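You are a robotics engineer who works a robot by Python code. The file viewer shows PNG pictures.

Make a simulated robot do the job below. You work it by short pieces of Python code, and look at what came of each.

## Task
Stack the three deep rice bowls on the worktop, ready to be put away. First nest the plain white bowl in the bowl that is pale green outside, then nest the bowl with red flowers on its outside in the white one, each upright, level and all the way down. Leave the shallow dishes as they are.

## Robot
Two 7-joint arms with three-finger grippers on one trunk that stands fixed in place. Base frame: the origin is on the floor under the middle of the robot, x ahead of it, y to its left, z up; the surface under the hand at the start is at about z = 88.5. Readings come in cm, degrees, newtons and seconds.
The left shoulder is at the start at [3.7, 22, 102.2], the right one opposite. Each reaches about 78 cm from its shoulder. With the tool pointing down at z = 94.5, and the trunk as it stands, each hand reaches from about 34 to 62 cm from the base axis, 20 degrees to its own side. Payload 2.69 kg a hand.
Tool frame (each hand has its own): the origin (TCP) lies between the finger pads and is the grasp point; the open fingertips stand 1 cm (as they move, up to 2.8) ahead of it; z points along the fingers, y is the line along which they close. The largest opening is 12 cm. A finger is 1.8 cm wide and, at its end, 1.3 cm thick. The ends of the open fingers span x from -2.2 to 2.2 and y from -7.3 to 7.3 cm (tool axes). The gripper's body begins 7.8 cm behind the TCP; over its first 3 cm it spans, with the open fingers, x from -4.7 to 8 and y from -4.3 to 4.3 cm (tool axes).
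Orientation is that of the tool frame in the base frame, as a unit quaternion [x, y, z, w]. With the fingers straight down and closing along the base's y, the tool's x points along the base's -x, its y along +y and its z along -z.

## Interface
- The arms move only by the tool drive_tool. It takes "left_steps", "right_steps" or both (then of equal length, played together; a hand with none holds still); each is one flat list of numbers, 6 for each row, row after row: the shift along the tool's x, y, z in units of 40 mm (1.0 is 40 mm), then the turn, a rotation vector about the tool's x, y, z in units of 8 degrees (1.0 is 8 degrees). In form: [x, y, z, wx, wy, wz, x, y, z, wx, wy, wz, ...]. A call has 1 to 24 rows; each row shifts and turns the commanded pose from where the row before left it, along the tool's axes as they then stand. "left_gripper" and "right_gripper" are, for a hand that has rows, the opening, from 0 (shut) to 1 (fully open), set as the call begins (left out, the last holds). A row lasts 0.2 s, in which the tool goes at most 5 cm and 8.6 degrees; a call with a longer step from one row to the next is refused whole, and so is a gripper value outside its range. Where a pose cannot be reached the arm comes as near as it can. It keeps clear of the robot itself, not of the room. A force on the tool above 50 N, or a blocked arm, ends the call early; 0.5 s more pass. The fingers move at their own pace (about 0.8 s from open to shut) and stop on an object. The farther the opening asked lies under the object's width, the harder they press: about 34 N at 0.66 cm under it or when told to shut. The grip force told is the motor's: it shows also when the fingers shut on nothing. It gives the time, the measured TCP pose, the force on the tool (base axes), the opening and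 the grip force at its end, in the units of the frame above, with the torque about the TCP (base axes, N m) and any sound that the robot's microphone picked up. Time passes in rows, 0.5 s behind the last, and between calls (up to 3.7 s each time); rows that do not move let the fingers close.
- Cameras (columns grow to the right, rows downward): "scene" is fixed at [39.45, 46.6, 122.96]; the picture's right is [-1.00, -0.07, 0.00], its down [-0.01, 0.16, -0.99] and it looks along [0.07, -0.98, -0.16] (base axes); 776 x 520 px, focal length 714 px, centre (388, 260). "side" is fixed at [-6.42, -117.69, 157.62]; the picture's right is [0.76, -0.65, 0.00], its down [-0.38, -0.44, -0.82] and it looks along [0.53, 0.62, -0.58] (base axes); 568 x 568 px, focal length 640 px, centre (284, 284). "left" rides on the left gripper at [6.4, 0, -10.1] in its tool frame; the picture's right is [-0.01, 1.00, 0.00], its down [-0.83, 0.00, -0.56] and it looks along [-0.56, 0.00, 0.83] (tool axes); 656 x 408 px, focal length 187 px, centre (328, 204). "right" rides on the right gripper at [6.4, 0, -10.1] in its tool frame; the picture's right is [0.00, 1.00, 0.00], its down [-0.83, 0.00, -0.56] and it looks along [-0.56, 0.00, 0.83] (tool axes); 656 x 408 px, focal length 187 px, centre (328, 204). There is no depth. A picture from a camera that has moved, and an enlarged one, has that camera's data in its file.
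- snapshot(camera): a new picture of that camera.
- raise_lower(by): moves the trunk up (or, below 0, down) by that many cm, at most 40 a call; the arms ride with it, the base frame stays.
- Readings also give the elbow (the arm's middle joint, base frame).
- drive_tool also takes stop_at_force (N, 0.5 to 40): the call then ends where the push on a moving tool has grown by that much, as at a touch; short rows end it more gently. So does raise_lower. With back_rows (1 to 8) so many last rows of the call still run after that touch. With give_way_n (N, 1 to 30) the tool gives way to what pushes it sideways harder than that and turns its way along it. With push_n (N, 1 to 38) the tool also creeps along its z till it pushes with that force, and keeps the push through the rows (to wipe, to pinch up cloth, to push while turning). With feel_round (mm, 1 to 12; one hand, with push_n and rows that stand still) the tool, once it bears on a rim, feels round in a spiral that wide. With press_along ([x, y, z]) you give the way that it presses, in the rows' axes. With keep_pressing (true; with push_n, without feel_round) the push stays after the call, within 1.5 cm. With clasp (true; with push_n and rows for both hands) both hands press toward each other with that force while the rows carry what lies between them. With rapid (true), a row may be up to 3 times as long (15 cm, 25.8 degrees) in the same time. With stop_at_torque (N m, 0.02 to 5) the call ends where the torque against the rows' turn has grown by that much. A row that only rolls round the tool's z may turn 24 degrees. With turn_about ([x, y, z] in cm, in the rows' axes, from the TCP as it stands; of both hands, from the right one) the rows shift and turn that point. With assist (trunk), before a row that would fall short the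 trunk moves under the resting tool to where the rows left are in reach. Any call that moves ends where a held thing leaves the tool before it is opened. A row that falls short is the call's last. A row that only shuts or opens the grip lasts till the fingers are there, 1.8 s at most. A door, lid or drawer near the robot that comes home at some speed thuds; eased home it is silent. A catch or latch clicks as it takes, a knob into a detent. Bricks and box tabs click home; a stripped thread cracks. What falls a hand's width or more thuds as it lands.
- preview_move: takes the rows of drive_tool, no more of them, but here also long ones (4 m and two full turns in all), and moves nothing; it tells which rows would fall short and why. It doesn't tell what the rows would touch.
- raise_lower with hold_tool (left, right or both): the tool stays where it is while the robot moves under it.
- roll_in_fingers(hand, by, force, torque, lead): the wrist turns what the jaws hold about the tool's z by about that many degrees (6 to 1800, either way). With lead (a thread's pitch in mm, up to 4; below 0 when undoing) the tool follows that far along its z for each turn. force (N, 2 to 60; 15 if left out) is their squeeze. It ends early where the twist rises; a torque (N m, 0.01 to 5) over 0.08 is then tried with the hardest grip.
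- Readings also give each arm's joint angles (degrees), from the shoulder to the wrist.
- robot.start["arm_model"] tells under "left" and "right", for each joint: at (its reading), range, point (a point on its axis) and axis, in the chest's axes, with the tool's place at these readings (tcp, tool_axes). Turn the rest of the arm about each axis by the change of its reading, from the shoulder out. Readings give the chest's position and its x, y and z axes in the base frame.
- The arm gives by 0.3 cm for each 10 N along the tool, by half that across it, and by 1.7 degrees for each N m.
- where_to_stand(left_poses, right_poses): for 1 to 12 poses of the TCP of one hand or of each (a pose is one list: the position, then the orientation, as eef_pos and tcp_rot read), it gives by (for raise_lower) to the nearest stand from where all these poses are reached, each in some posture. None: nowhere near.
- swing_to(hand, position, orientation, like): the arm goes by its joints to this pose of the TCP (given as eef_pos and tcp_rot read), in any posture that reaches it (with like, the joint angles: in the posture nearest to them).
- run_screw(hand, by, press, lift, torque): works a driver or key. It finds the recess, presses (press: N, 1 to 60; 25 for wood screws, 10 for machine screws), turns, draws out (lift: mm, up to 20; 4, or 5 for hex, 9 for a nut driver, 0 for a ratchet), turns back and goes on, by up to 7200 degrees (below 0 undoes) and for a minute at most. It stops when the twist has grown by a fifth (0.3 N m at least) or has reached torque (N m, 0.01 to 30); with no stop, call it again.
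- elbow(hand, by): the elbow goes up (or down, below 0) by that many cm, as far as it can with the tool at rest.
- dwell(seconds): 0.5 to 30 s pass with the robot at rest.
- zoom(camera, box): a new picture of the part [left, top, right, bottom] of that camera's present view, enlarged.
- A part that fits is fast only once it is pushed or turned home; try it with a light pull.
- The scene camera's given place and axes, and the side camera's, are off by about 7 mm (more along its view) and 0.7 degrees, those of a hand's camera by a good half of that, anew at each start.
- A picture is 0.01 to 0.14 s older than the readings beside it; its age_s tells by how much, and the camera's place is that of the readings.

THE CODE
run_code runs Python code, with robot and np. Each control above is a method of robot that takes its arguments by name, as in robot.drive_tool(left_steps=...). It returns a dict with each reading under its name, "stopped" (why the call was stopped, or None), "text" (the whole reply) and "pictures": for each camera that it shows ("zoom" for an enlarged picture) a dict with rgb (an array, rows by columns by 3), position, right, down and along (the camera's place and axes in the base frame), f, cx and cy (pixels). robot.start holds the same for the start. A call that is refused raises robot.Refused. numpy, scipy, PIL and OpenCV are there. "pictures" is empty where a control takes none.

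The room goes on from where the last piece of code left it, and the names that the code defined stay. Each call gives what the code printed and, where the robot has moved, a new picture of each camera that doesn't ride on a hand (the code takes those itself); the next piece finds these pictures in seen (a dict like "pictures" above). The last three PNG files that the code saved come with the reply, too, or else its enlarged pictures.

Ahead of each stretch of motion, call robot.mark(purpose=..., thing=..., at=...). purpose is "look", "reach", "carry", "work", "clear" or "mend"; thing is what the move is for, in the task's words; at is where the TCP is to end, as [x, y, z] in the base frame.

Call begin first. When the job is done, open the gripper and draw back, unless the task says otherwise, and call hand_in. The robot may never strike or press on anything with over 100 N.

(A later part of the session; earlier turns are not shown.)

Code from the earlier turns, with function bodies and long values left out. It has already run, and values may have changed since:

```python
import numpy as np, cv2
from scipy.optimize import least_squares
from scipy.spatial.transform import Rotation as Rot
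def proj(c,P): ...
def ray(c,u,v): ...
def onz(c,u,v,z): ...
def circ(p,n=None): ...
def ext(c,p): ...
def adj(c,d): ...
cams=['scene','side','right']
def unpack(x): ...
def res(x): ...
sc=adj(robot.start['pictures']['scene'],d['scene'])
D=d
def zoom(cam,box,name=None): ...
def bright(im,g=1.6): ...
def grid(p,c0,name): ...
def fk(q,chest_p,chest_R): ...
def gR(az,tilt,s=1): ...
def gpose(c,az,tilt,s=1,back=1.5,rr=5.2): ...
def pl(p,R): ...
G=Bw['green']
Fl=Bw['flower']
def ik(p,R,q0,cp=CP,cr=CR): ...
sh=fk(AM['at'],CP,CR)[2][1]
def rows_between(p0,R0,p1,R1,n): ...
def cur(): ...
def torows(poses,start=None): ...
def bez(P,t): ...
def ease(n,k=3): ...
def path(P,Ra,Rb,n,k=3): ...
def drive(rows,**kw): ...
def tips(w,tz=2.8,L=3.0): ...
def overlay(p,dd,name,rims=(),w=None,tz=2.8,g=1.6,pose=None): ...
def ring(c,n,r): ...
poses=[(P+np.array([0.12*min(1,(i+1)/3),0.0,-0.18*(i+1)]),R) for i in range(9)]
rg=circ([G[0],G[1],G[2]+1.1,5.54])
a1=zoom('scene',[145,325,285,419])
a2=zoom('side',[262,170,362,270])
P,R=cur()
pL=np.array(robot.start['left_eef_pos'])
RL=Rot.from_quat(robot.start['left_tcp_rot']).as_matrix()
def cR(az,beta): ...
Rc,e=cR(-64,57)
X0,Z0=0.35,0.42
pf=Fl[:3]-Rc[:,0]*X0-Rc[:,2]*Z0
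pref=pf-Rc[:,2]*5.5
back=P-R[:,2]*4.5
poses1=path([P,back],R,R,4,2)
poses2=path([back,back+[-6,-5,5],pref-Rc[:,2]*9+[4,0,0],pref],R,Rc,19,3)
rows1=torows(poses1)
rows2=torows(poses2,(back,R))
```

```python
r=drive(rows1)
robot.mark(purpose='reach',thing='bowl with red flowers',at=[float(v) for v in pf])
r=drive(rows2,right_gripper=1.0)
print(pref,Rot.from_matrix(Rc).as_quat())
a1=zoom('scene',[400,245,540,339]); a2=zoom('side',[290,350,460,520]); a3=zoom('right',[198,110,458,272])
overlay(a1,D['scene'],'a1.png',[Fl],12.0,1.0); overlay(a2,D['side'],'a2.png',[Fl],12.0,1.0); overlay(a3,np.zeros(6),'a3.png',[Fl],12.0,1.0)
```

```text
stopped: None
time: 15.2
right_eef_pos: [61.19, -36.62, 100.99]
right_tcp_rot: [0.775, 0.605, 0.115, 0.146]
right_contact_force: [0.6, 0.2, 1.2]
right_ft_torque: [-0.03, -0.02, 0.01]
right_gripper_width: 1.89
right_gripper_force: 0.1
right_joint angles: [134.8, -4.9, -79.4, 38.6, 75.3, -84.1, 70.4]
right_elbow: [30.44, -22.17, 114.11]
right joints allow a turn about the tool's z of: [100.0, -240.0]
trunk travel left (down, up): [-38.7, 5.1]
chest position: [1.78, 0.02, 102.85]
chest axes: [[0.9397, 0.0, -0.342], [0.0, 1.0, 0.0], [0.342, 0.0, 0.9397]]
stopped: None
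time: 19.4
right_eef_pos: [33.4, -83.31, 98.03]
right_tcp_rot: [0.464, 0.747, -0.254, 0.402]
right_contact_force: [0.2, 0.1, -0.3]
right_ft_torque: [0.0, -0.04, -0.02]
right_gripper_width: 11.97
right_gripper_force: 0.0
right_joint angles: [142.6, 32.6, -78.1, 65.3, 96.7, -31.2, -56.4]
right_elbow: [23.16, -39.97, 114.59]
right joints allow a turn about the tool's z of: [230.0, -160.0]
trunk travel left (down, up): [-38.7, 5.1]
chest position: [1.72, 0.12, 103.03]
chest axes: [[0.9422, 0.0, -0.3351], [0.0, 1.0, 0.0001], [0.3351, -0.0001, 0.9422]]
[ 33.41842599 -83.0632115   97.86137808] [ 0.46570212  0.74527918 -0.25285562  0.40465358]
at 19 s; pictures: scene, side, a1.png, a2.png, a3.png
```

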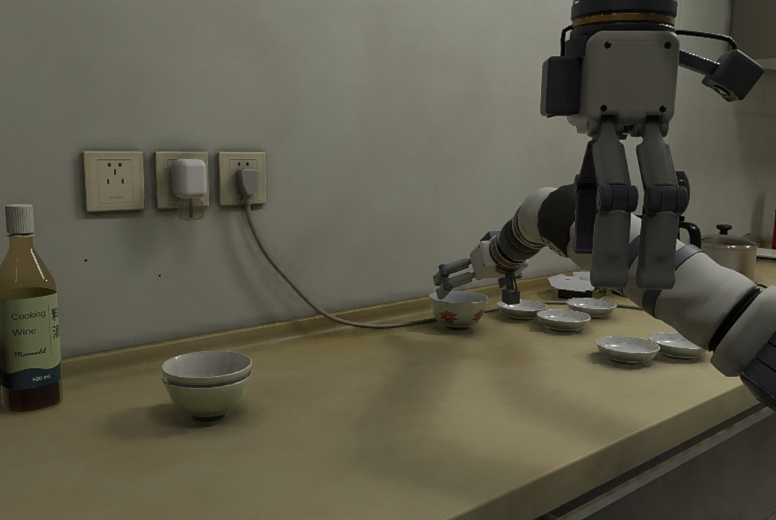

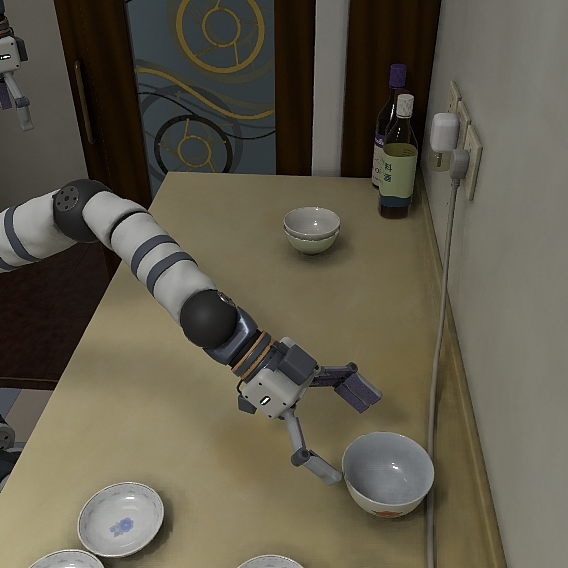

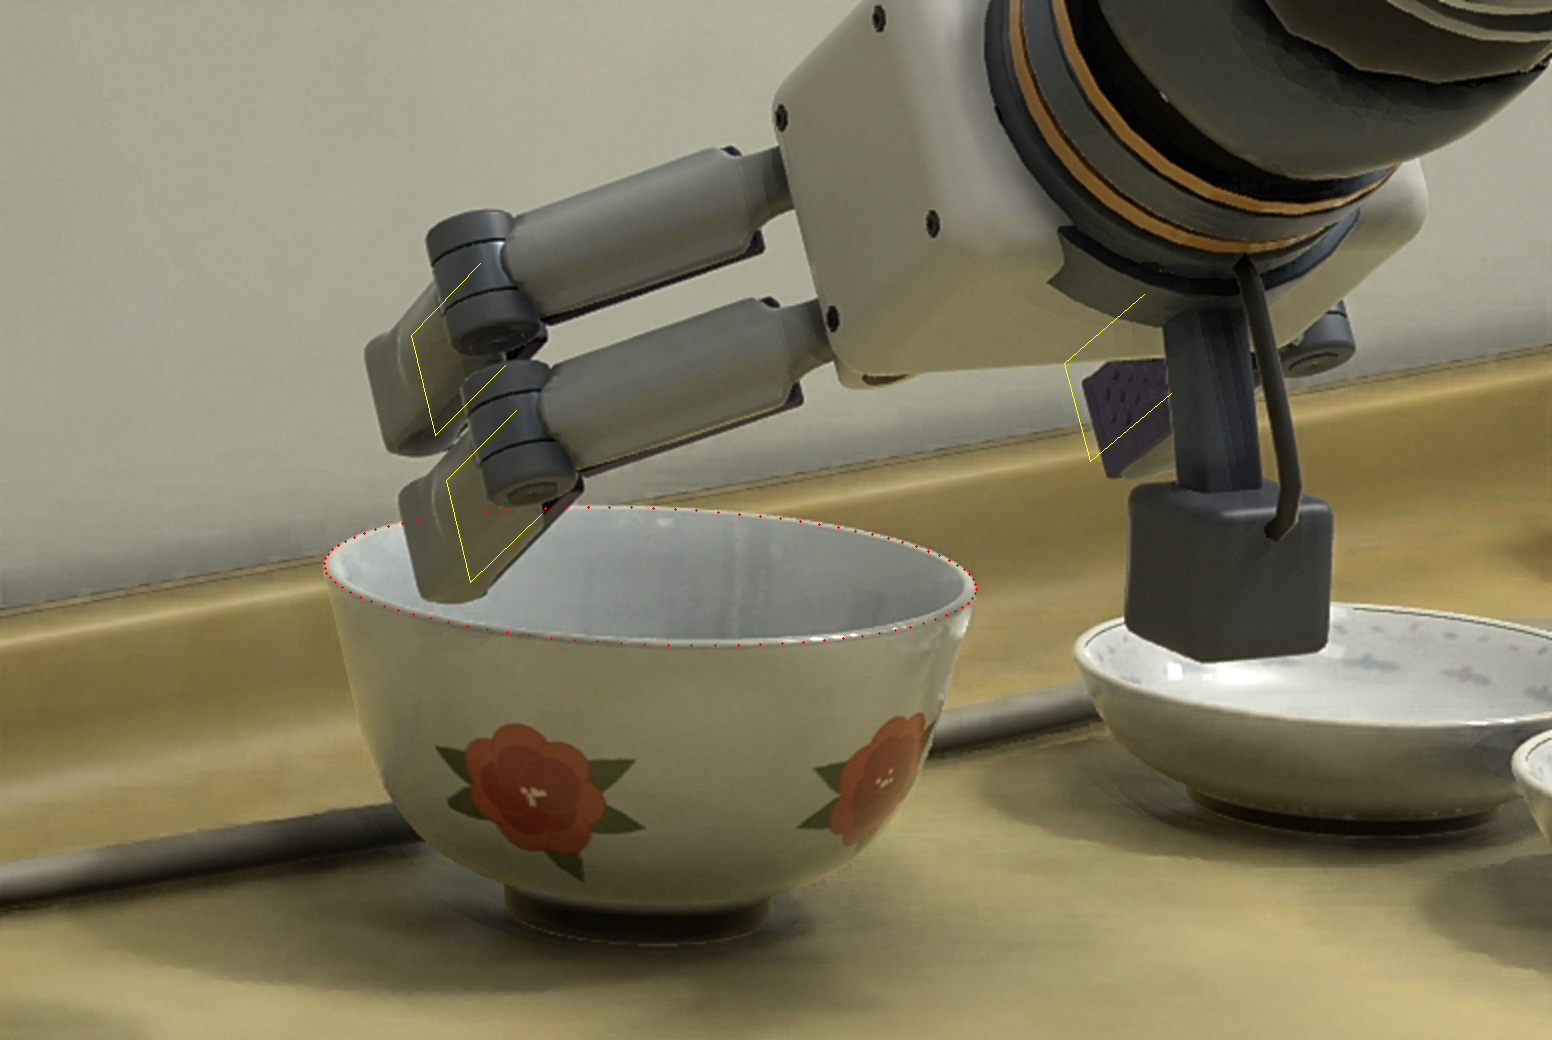

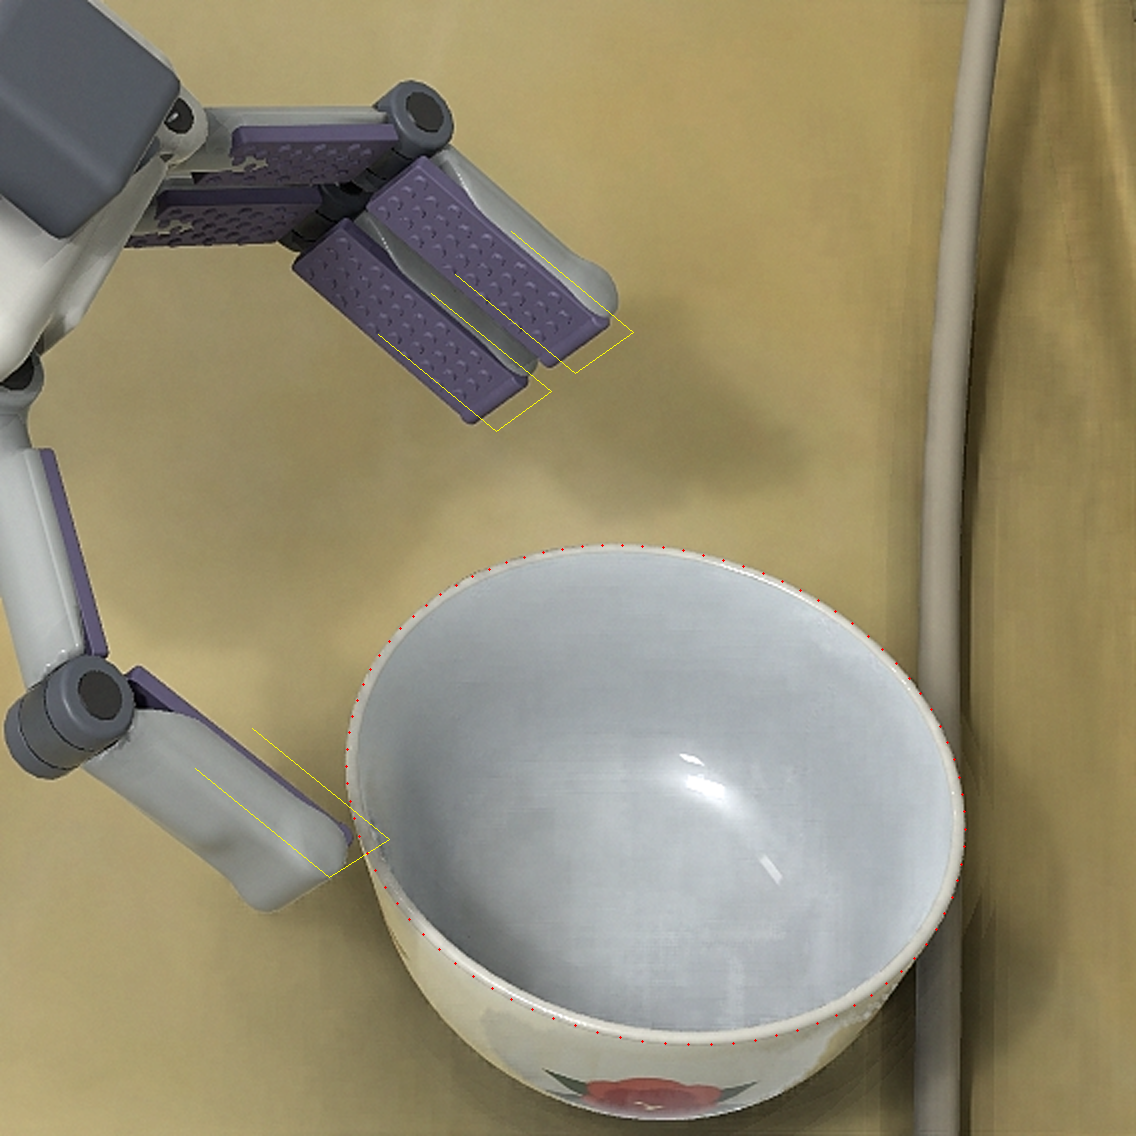

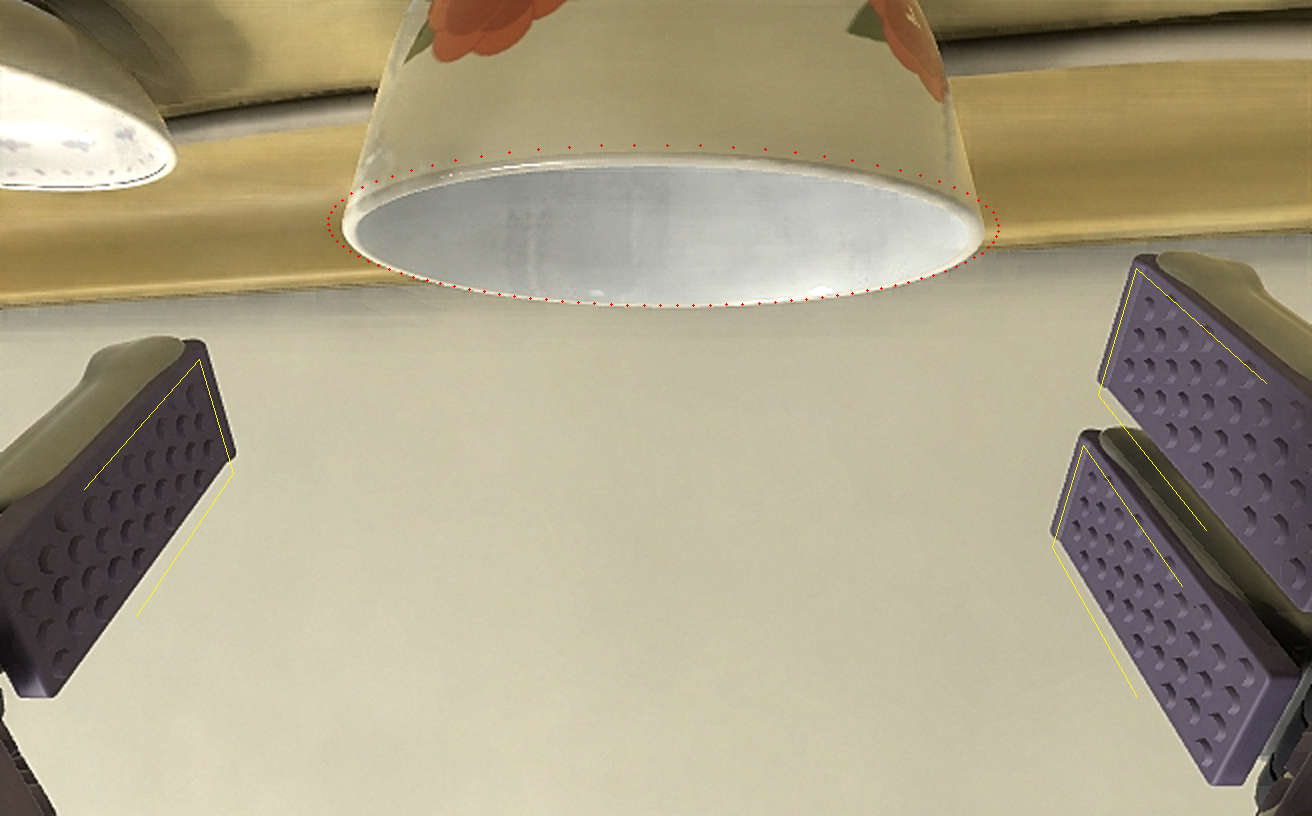

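```python
P,R=cur()
tp=[('side',a2,(-2.2,1),(610,320)),('side',a2,(-0.4,1),(549,366)),('side',a2,(0.4,1),(528,381)),('side',a2,(2.2,1),(470,423)),('side',a2,(-0.9,-1),(353,833)),
('scene',a1,(-0.9,-1),(1083,380)),('scene',a1,(0.9,-1),(1107,478)),
('right',a3,(0.9,-1),(203,342)),('right',a3,(-0.9,-1),(236,455)),('right',a3,(2.2,1),(1136,255)),('right',a3,(0.4,1),(1098,382)),('right',a3,(-0.4,1),(1081,432)),('right',a3,(-2.2,1),(1051,533))]
ro=[('side',a2,[346,965,544,1045]),('scene',a1,[324,977,506,647]),('right',a3,[342,985,152,307])]
D0={'scene':D['scene'],'side':D['side'],'right':np.zeros(6)}
def res2(x):
    c=x[:4]; tz,w,yo=x[4:7]; dd={n:x[7+6*i:13+6*i] for i,n in enumerate(cams)}; r=[]
    for cn,p,(xx,sy),uv in tp:
        r+=list((proj(adj(p,D0[cn]+dd[cn]),P+R@np.array([xx,sy*w/2+yo,tz]))[0]*2-uv)/3)
    for cn,p,e_ in ro: r+=list((ext(adj(p,D0[cn]+dd[cn]),c)*2-e_)/(2.5 if cn!='right' else np.array([2.5,2.5,6,6])))
    for cn in cams:
        s_=0.55 if cn=='right' else 1
        r+=list(dd[cn][:3]/(0.5*s_))+list(dd[cn][3:]/(0.45*s_))
    r+=[(tz-1.1)/0.3,(w-12.1)/0.2,yo/0.15]
    return np.array(r)
s2=least_squares(res2,np.concatenate([Fl,[1,12,0],np.zeros(18)]))
x=s2.x; print(x[:7].round(2),x[7:].reshape(3,6).round(2)); print(s2.fun.round(1))
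Ft=R.T@(x[:3]-P); print('rim centre in tool',Ft.round(2),' beyond tips',(Ft[2]-x[4]).round(2),'off mid',(Ft[1]-x[6]).round(2))
print('tool y tilt',np.degrees(np.arcsin(R[2,1])),'beta',np.degrees(np.arccos(-R[2,2])))
```

```text
[ 35.78 -87.94  94.39   5.6    1.11  12.12   0.  ] [[ 0.05 -0.16  0.16  0.01  0.31  0.17]
 [ 0.26 -0.4  -0.06 -0.27 -0.18  0.22]
 [-0.05  0.07  0.16 -0.11  0.16  0.01]]
[-0.8  1.1  0.5 -0.5 -0.8  0.5  0.3 -0.4  1.  -0.2 -0.3 -0.2  0.4 -0.3
 -0.1  0.2 -0.2  0.3 -0.2  0.1 -0.2 -0.2  0.5 -0.2  0.4 -0.2 -0.6  0.4
 -0.5  0.2  0.3 -0.4  0.6 -0.2  0.2 -0.4  0.4 -0.2  0.1 -0.3  0.3  0.
  0.7  0.4  0.5 -0.8 -0.1 -0.6 -0.4  0.5 -0.2  0.3  0.6 -0.5  0.6  0.
  0.   0.1  0. ]
rim centre in tool [0.2  0.12 6.35]  beyond tips 5.23 off mid 0.12
tool y tilt -0.3680530647741392 beta 56.804341841894306
at 19 s; pictures: none, as the robot has not moved
```

```python
D2={n:D0[n]+x[7+6*i:13+6*i] for i,n in enumerate(cams)}; Fl2=x[:4].copy()
tgt=P+R@np.array([-0.15,0.12,5.85])
robot.mark(purpose='reach',thing='bowl with red flowers',at=[float(v) for v in tgt])
rows=torows(path([P,P+R@np.array([-0.15,0.12,2.5]),tgt],R,R,6,2))
pv=robot.preview_move(right_steps=rows); print(pv['text'])
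if 'every row' in pv['text']:
    r=drive(rows); print(tgt)
    a1=zoom('scene',[390,255,530,349]); a2=zoom('side',[310,380,460,530]); a3=zoom('right',[198,110,458,272])
    overlay(a1,D2['scene'],'a1.png',[Fl2],12.12,1.11); overlay(a2,D2['side'],'a2.png',[Fl2],12.12,1.11); overlay(a3,D2['right'],'a3.png',[Fl2],12.12,1.11)
    P,R=cur(); print(R.T@(Fl2[:3]-P))
```

```text
rows 6 max step [1.27 0.  ]
every row is in reach
stopped: None
time: 21.0
right_eef_pos: [35.81, -87.51, 94.83]
right_tcp_rot: [0.465, 0.747, -0.254, 0.402]
right_contact_force: [0.2, -0.2, -0.1]
right_ft_torque: [-0.01, -0.03, 0.01]
right_gripper_width: 11.97
right_gripper_force: 0.0
right_joint angles: [129.2, 45.7, -77.4, 37.9, 86.8, -32.3, -32.4]
right_elbow: [21.26, -44.43, 108.08]
right joints allow a turn about the tool's z of: [200.0, -140.0]
trunk travel left (down, up): [-38.7, 5.1]
chest position: [1.73, 0.11, 103.02]
chest axes: [[0.9421, 0.0001, -0.3352], [0.0, 1.0, 0.0002], [0.3352, -0.0002, 0.9421]]
[ 35.6803714  -87.7354307   94.95187243]
[ 0.16507595 -0.21307061  0.55252891]
at 21 s; pictures: scene, side, a1.png, a2.png, a3.png
```

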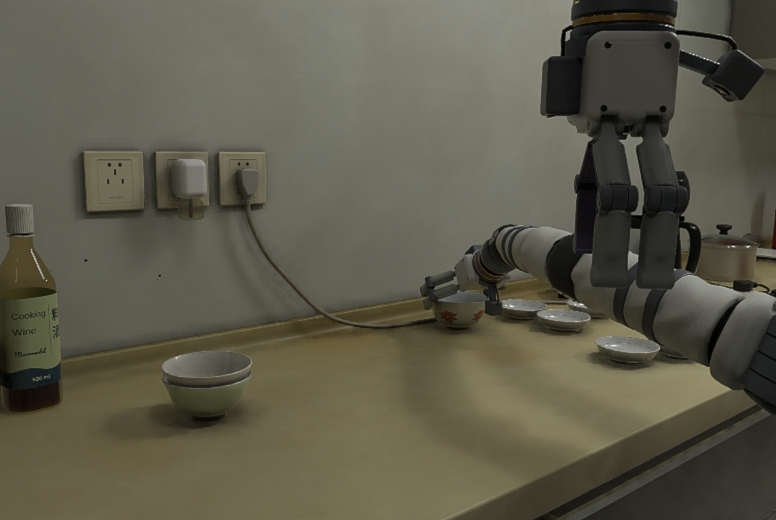

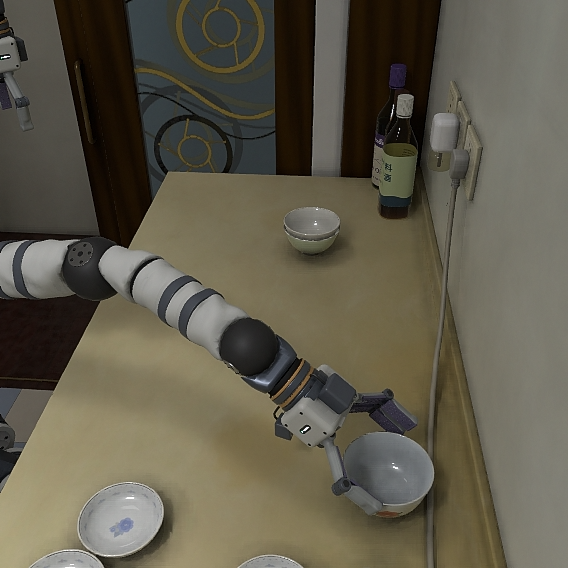

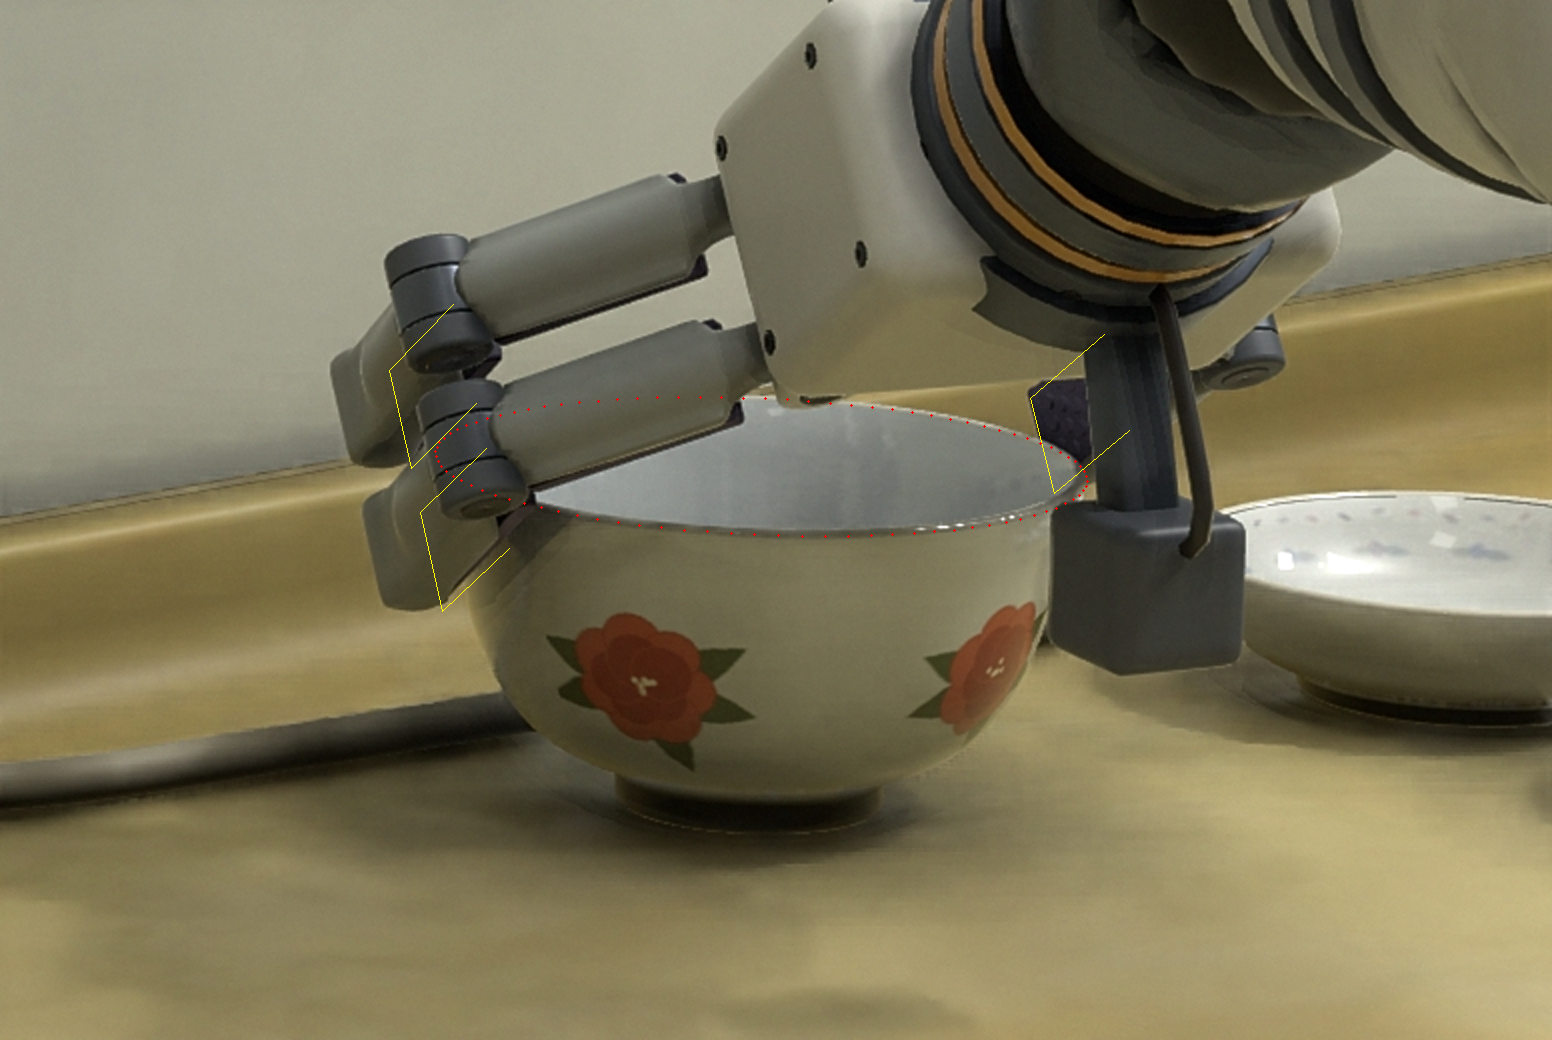

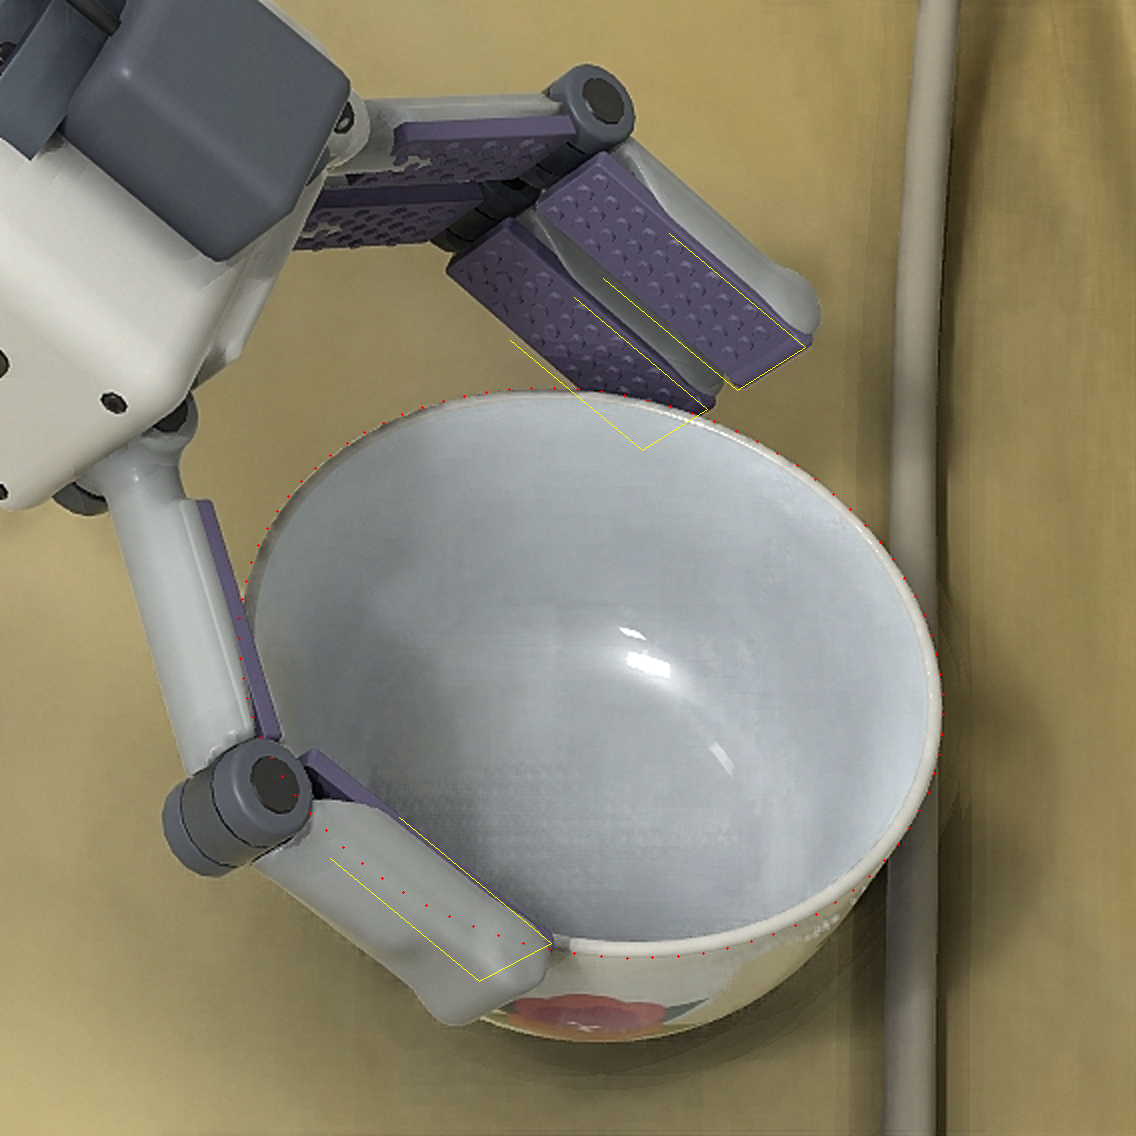

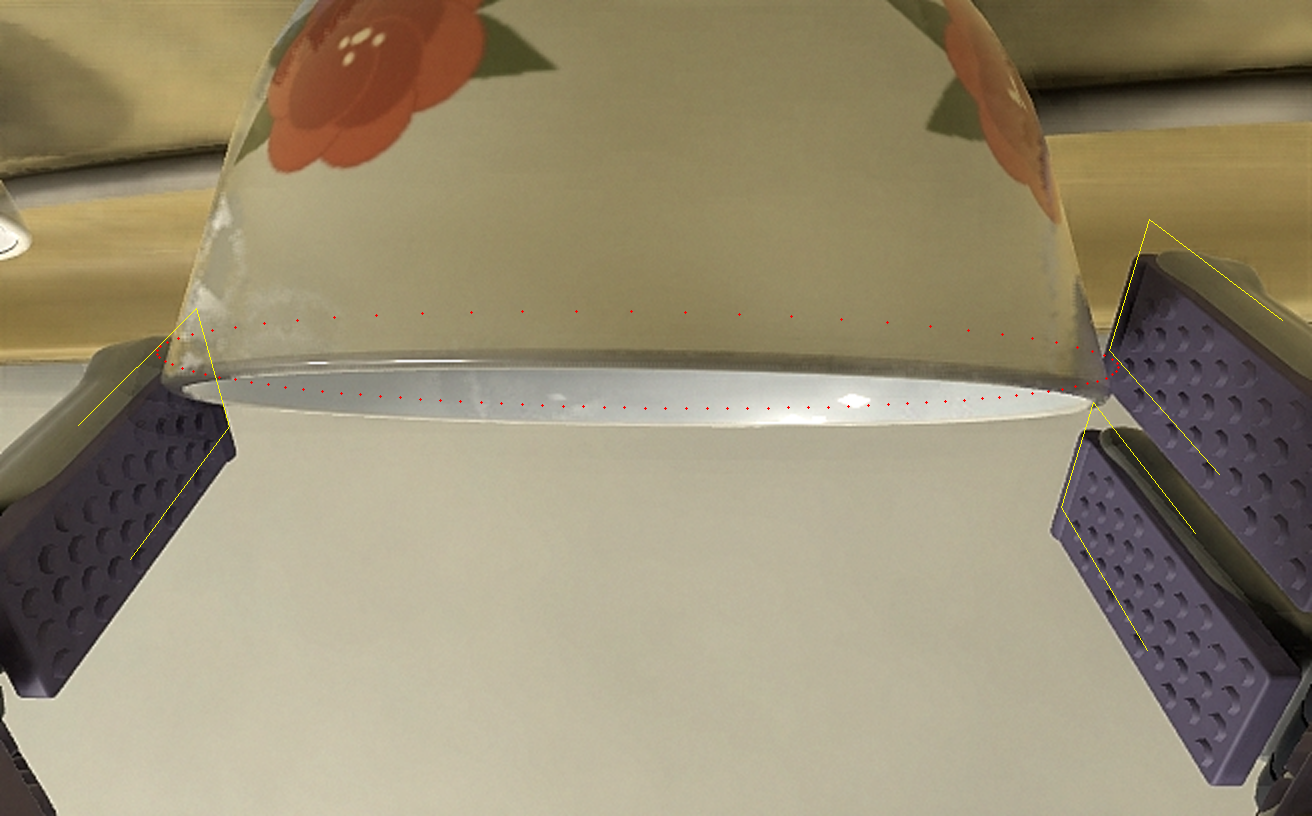

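```python
def toolcam(p):
    c=dict(p); a=np.radians(33.8)
    c['position']=np.array([6.4,0,-10.1]); c['right']=np.array([0,1.,0]); c['down']=np.array([-np.cos(a),0,-np.sin(a)]); c['along']=np.array([-np.sin(a),0,np.cos(a)]); return c
def ext3(c,pts):
    q=proj(c,pts); return np.array([q[:,0].min(),q[:,0].max(),q[:,1].min(),q[:,1].max()])
tpr=[t for t in tp if t[0]=='right']
P,R=cur(); Nt=R.T@np.array([0,0,1.])
def res3(x):
    c=adj(toolcam(a3),x[3:9]); r=[]
    for _,_,(xx,sy),uv in tpr: r+=list((proj(c,np.array([xx,sy*x[10]/2,x[9]]))[0]*2-uv)/3)
    r+=list((ext3(c,ring(x[:3],Nt,5.6))*2-[160,1110,358,422])/[2,2,8,5])
    r+=list(x[3:6]/0.25)+list(x[6:9]/0.25)+[(x[9]-1.1)/0.15,(x[10]-12.1)/0.15]
    return np.array(r)
s3=least_squares(res3,[0.3,0,0.5,0,0,0,0,0,0,1.1,12.1]); print(s3.x.round(2),s3.fun.round(1)); HC=s3.x[3:9]
```

```text
[ 3.000e-01 -2.100e-01  6.000e-01  8.000e-02  1.000e-02 -1.300e-01
  1.300e-01 -5.000e-02 -2.700e-01  1.150e+00  1.205e+01] [-0.   0.4 -0.1  0.5 -0.2 -0.2 -0.2 -0.3  0.4 -0.2  0.2 -0.1  0.  -0.
 -0.2  0.3  0.3  0.  -0.5  0.5 -0.2 -1.1  0.3 -0.3]
at 21 s; pictures: none, as the robot has not moved
```

```python
r=drive([0,-0.21/4,0.12/4,0,0,0])
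r=drive([0.0]*6,right_gripper=0.8)
a1=zoom('scene',[390,255,530,349]); a2=zoom('side',[310,380,460,530]); a3=zoom('right',[198,110,458,272])
overlay(a1,D2['scene'],'a1.png',[Fl2]); overlay(a2,D2['side'],'a2.png',[Fl2]); 
overlay(toolcam(a3),HC,'a3.png',[ring(np.array([0.3,0,0.48]),Nt,5.6)],r['right_gripper_width'],1.55,pose=(np.zeros(3),np.eye(3)))
```

```text
stopped: None
time: 21.4
right_eef_pos: [35.64, -87.67, 94.79]
right_tcp_rot: [0.466, 0.747, -0.253, 0.402]
right_contact_force: [-0.3, -0.1, -0.2]
right_ft_torque: [0.01, -0.01, 0.02]
right_gripper_width: 11.97
right_gripper_force: 0.0
right_joint angles: [129.0, 46.4, -77.3, 36.9, 86.7, -32.3, -32.1]
right_elbow: [20.74, -44.83, 107.72]
right joints allow a turn about the tool's z of: [200.0, -140.0]
trunk travel left (down, up): [-38.7, 5.1]
chest position: [1.72, 0.12, 103.03]
chest axes: [[0.9422, 0.0001, -0.3351], [0.0, 1.0, 0.0001], [0.3351, -0.0001, 0.9422]]
stopped: None
time: 22.4
right_eef_pos: [35.63, -87.64, 94.83]
right_tcp_rot: [0.465, 0.747, -0.253, 0.402]
right_contact_force: [0.1, 1.5, 1.1]
right_mean force: [0.43, 0.11, 0.51]
right_ft_torque: [0.05, 0.02, 0.0]
right_gripper_width: 11.22
right_gripper_force: 34.1
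right_joint angles: [129.0, 46.4, -77.3, 37.0, 86.7, -32.4, -32.1]
right_elbow: [20.74, -44.83, 107.72]
right joints allow a turn about the tool's z of: [200.0, -140.0]
trunk travel left (down, up): [-38.7, 5.1]
chest position: [1.72, 0.14, 103.03]
chest axes: [[0.9422, 0.0, -0.335], [0.0, 1.0, -0.0001], [0.335, 0.0001, 0.9422]]
at 22 s; pictures: scene, side, a1.png, a2.png, a3.png
```

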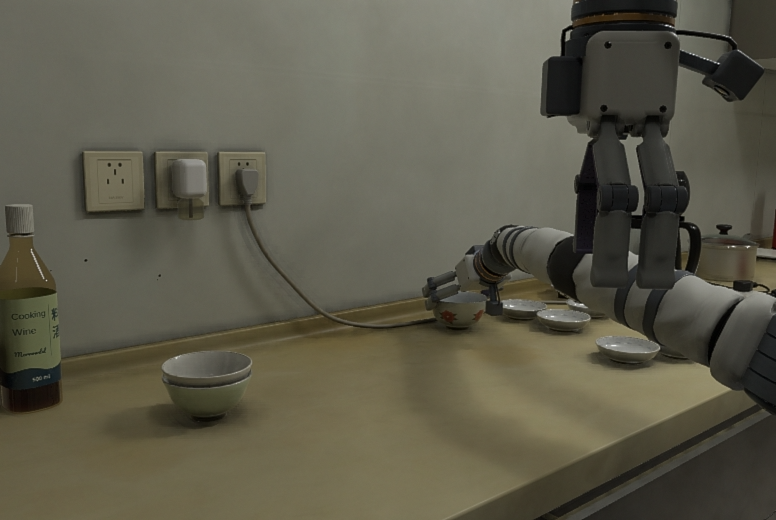

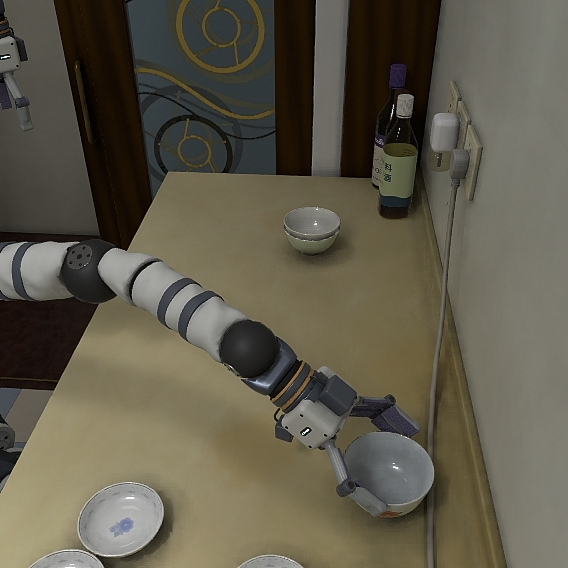

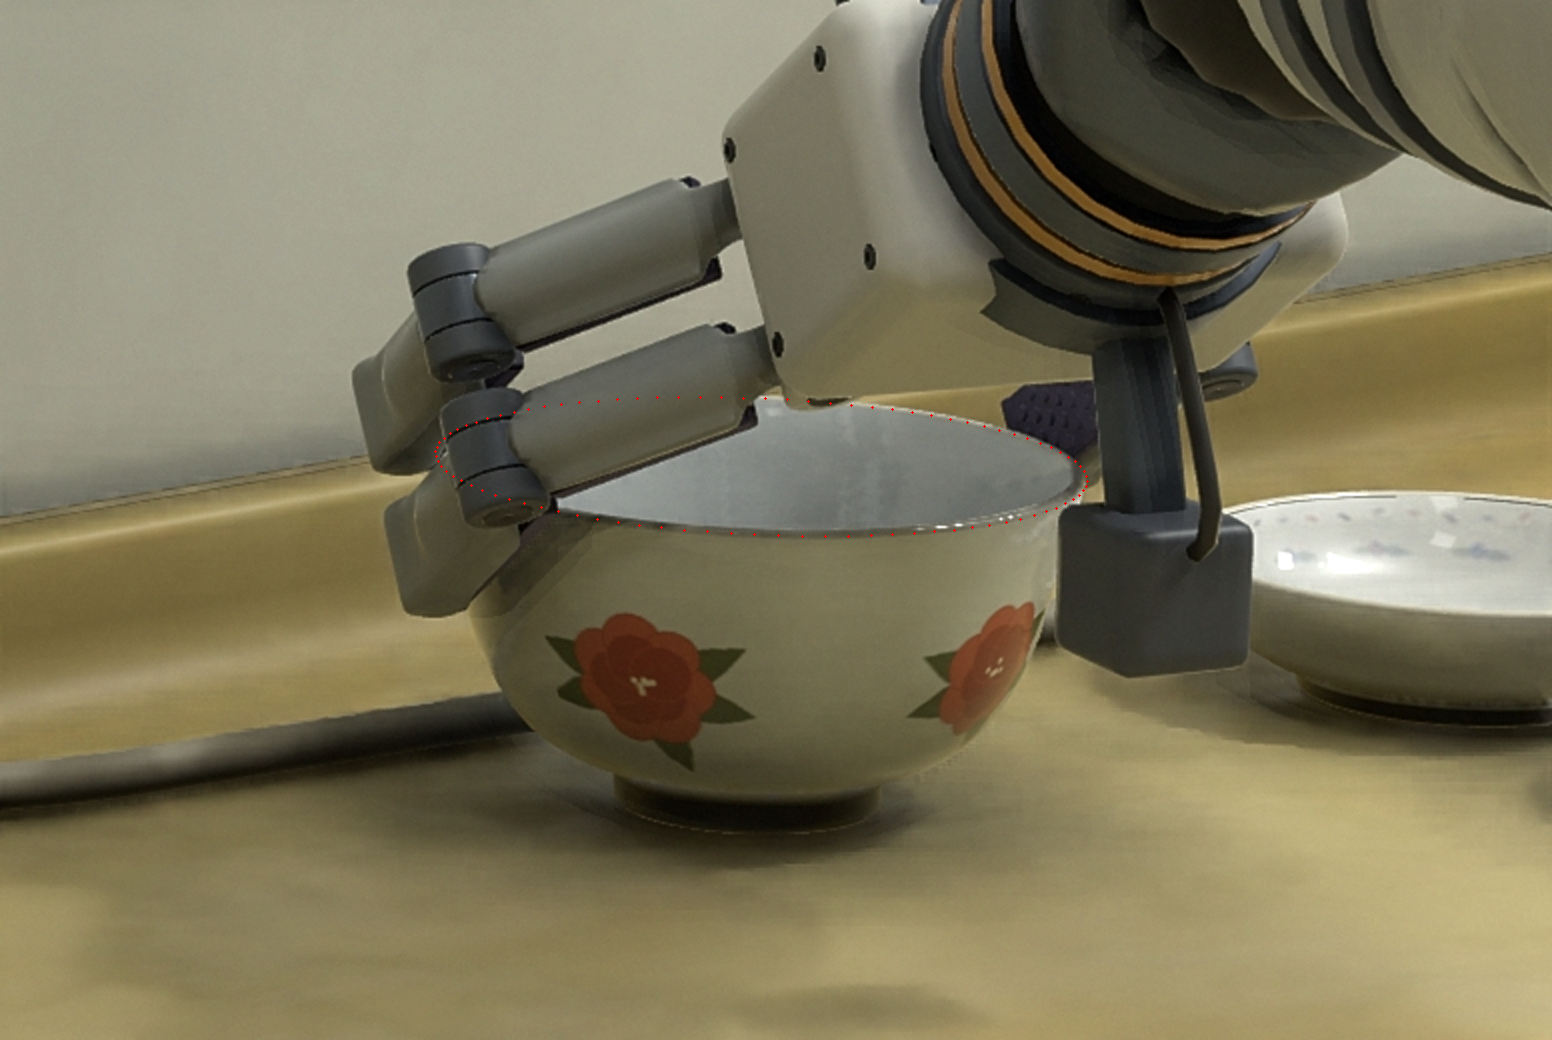

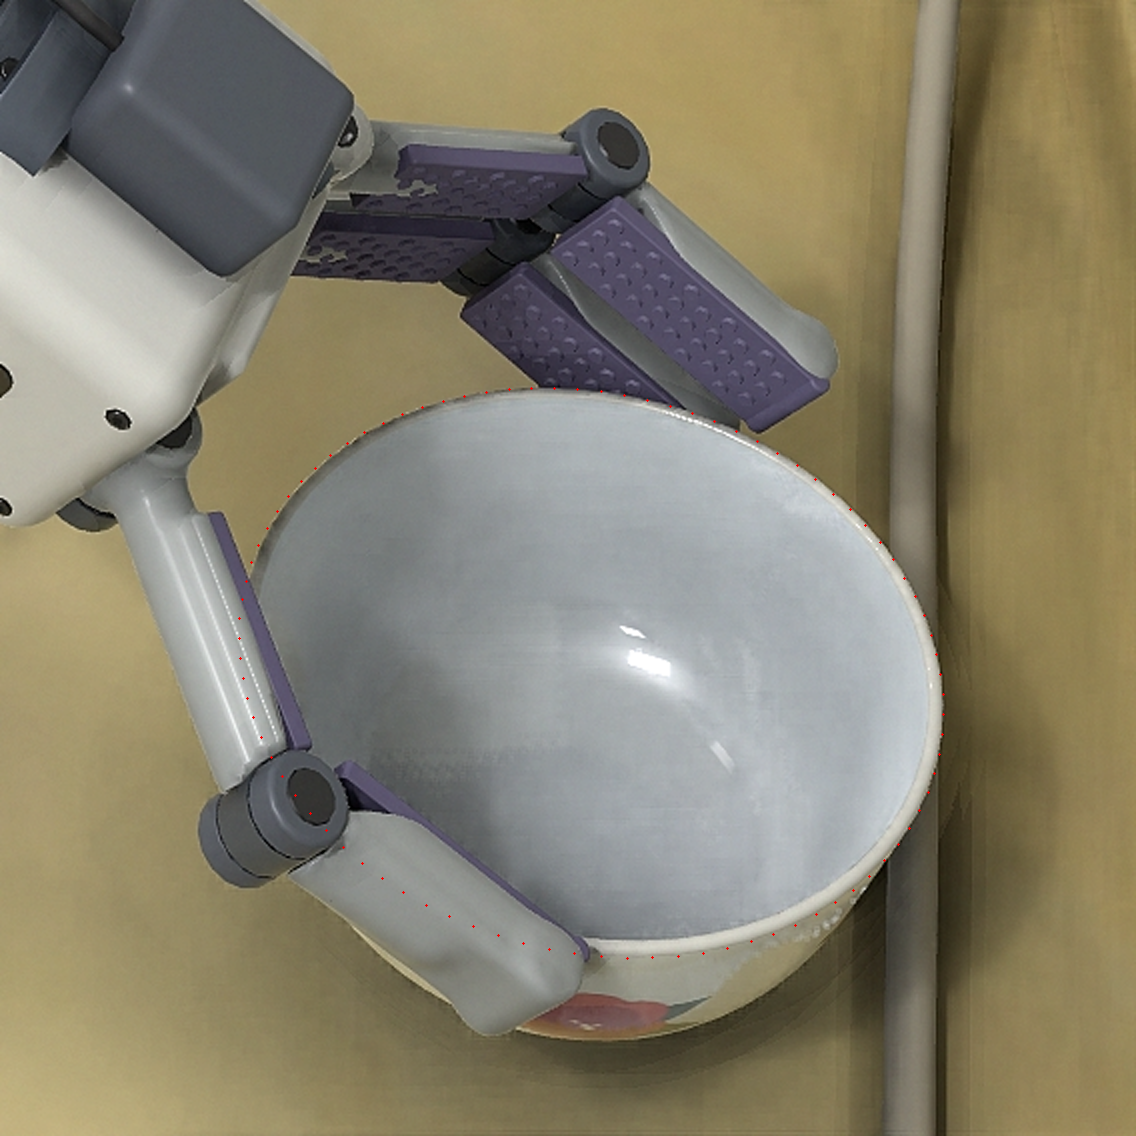

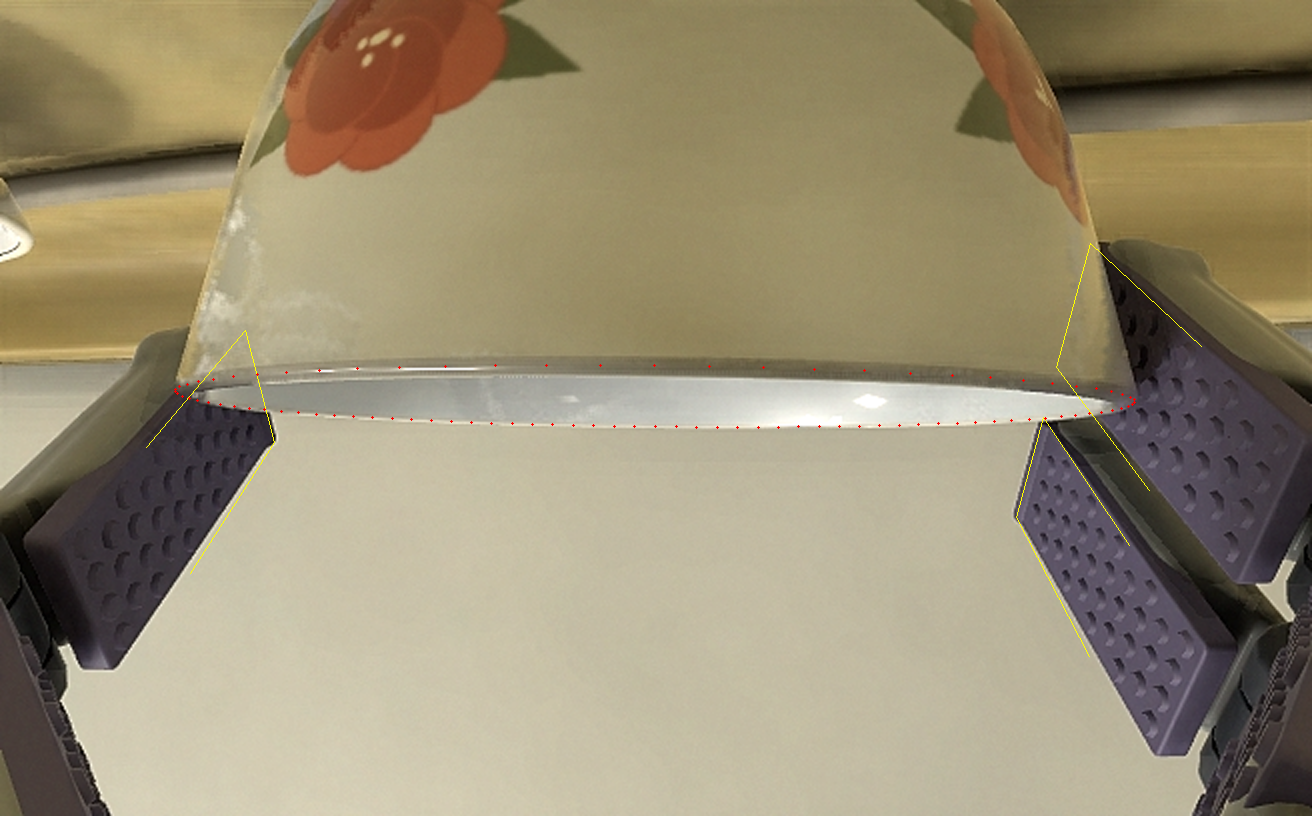

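```python
P,R=cur(); Ft=np.array([0.3,0.0,0.48]); Nt=R.T@np.array([0,0,1.]); Rhold=R.copy()
Rs=Rot.from_euler('z',50,degrees=True).as_matrix()@Rhold
seat=np.array([G[0],G[1],G[2]+1.33+1.85])
robot.mark(purpose='carry',thing='bowl with red flowers',at=[float(v) for v in seat-Rs@Ft])
up=P+np.array([0,0,6.0])-e*2.0
r=drive(torows(path([P,P+[0,0,3.5],up],R,R,6,2)))
a3=zoom('right',[198,110,458,272]); overlay(toolcam(a3),HC,'a3.png',[ring(Ft,Nt,5.6)],r['right_gripper_width'],1.55,pose=(np.zeros(3),np.eye(3)))
```

```text
rows 6 max step [1.33 0.  ]
stopped: None
time: 24.2
right_eef_pos: [34.74, -85.84, 100.91]
right_tcp_rot: [0.464, 0.748, -0.252, 0.403]
right_contact_force: [1.0, 1.2, -1.4]
right_ft_torque: [-0.01, -0.04, -0.03]
right_gripper_width: 11.22
right_gripper_force: 33.5
right_joint angles: [139.5, 39.2, -84.5, 47.2, 86.0, -37.0, -36.2]
right_elbow: [21.98, -42.47, 112.21]
right joints allow a turn about the tool's z of: [200.0, -140.0]
trunk travel left (down, up): [-38.7, 5.1]
chest position: [1.83, -0.05, 102.94]
chest axes: [[0.9405, 0.0, -0.3397], [0.0, 1.0, 0.0002], [0.3397, -0.0002, 0.9405]]
at 24 s; pictures: scene, side, a3.png
```

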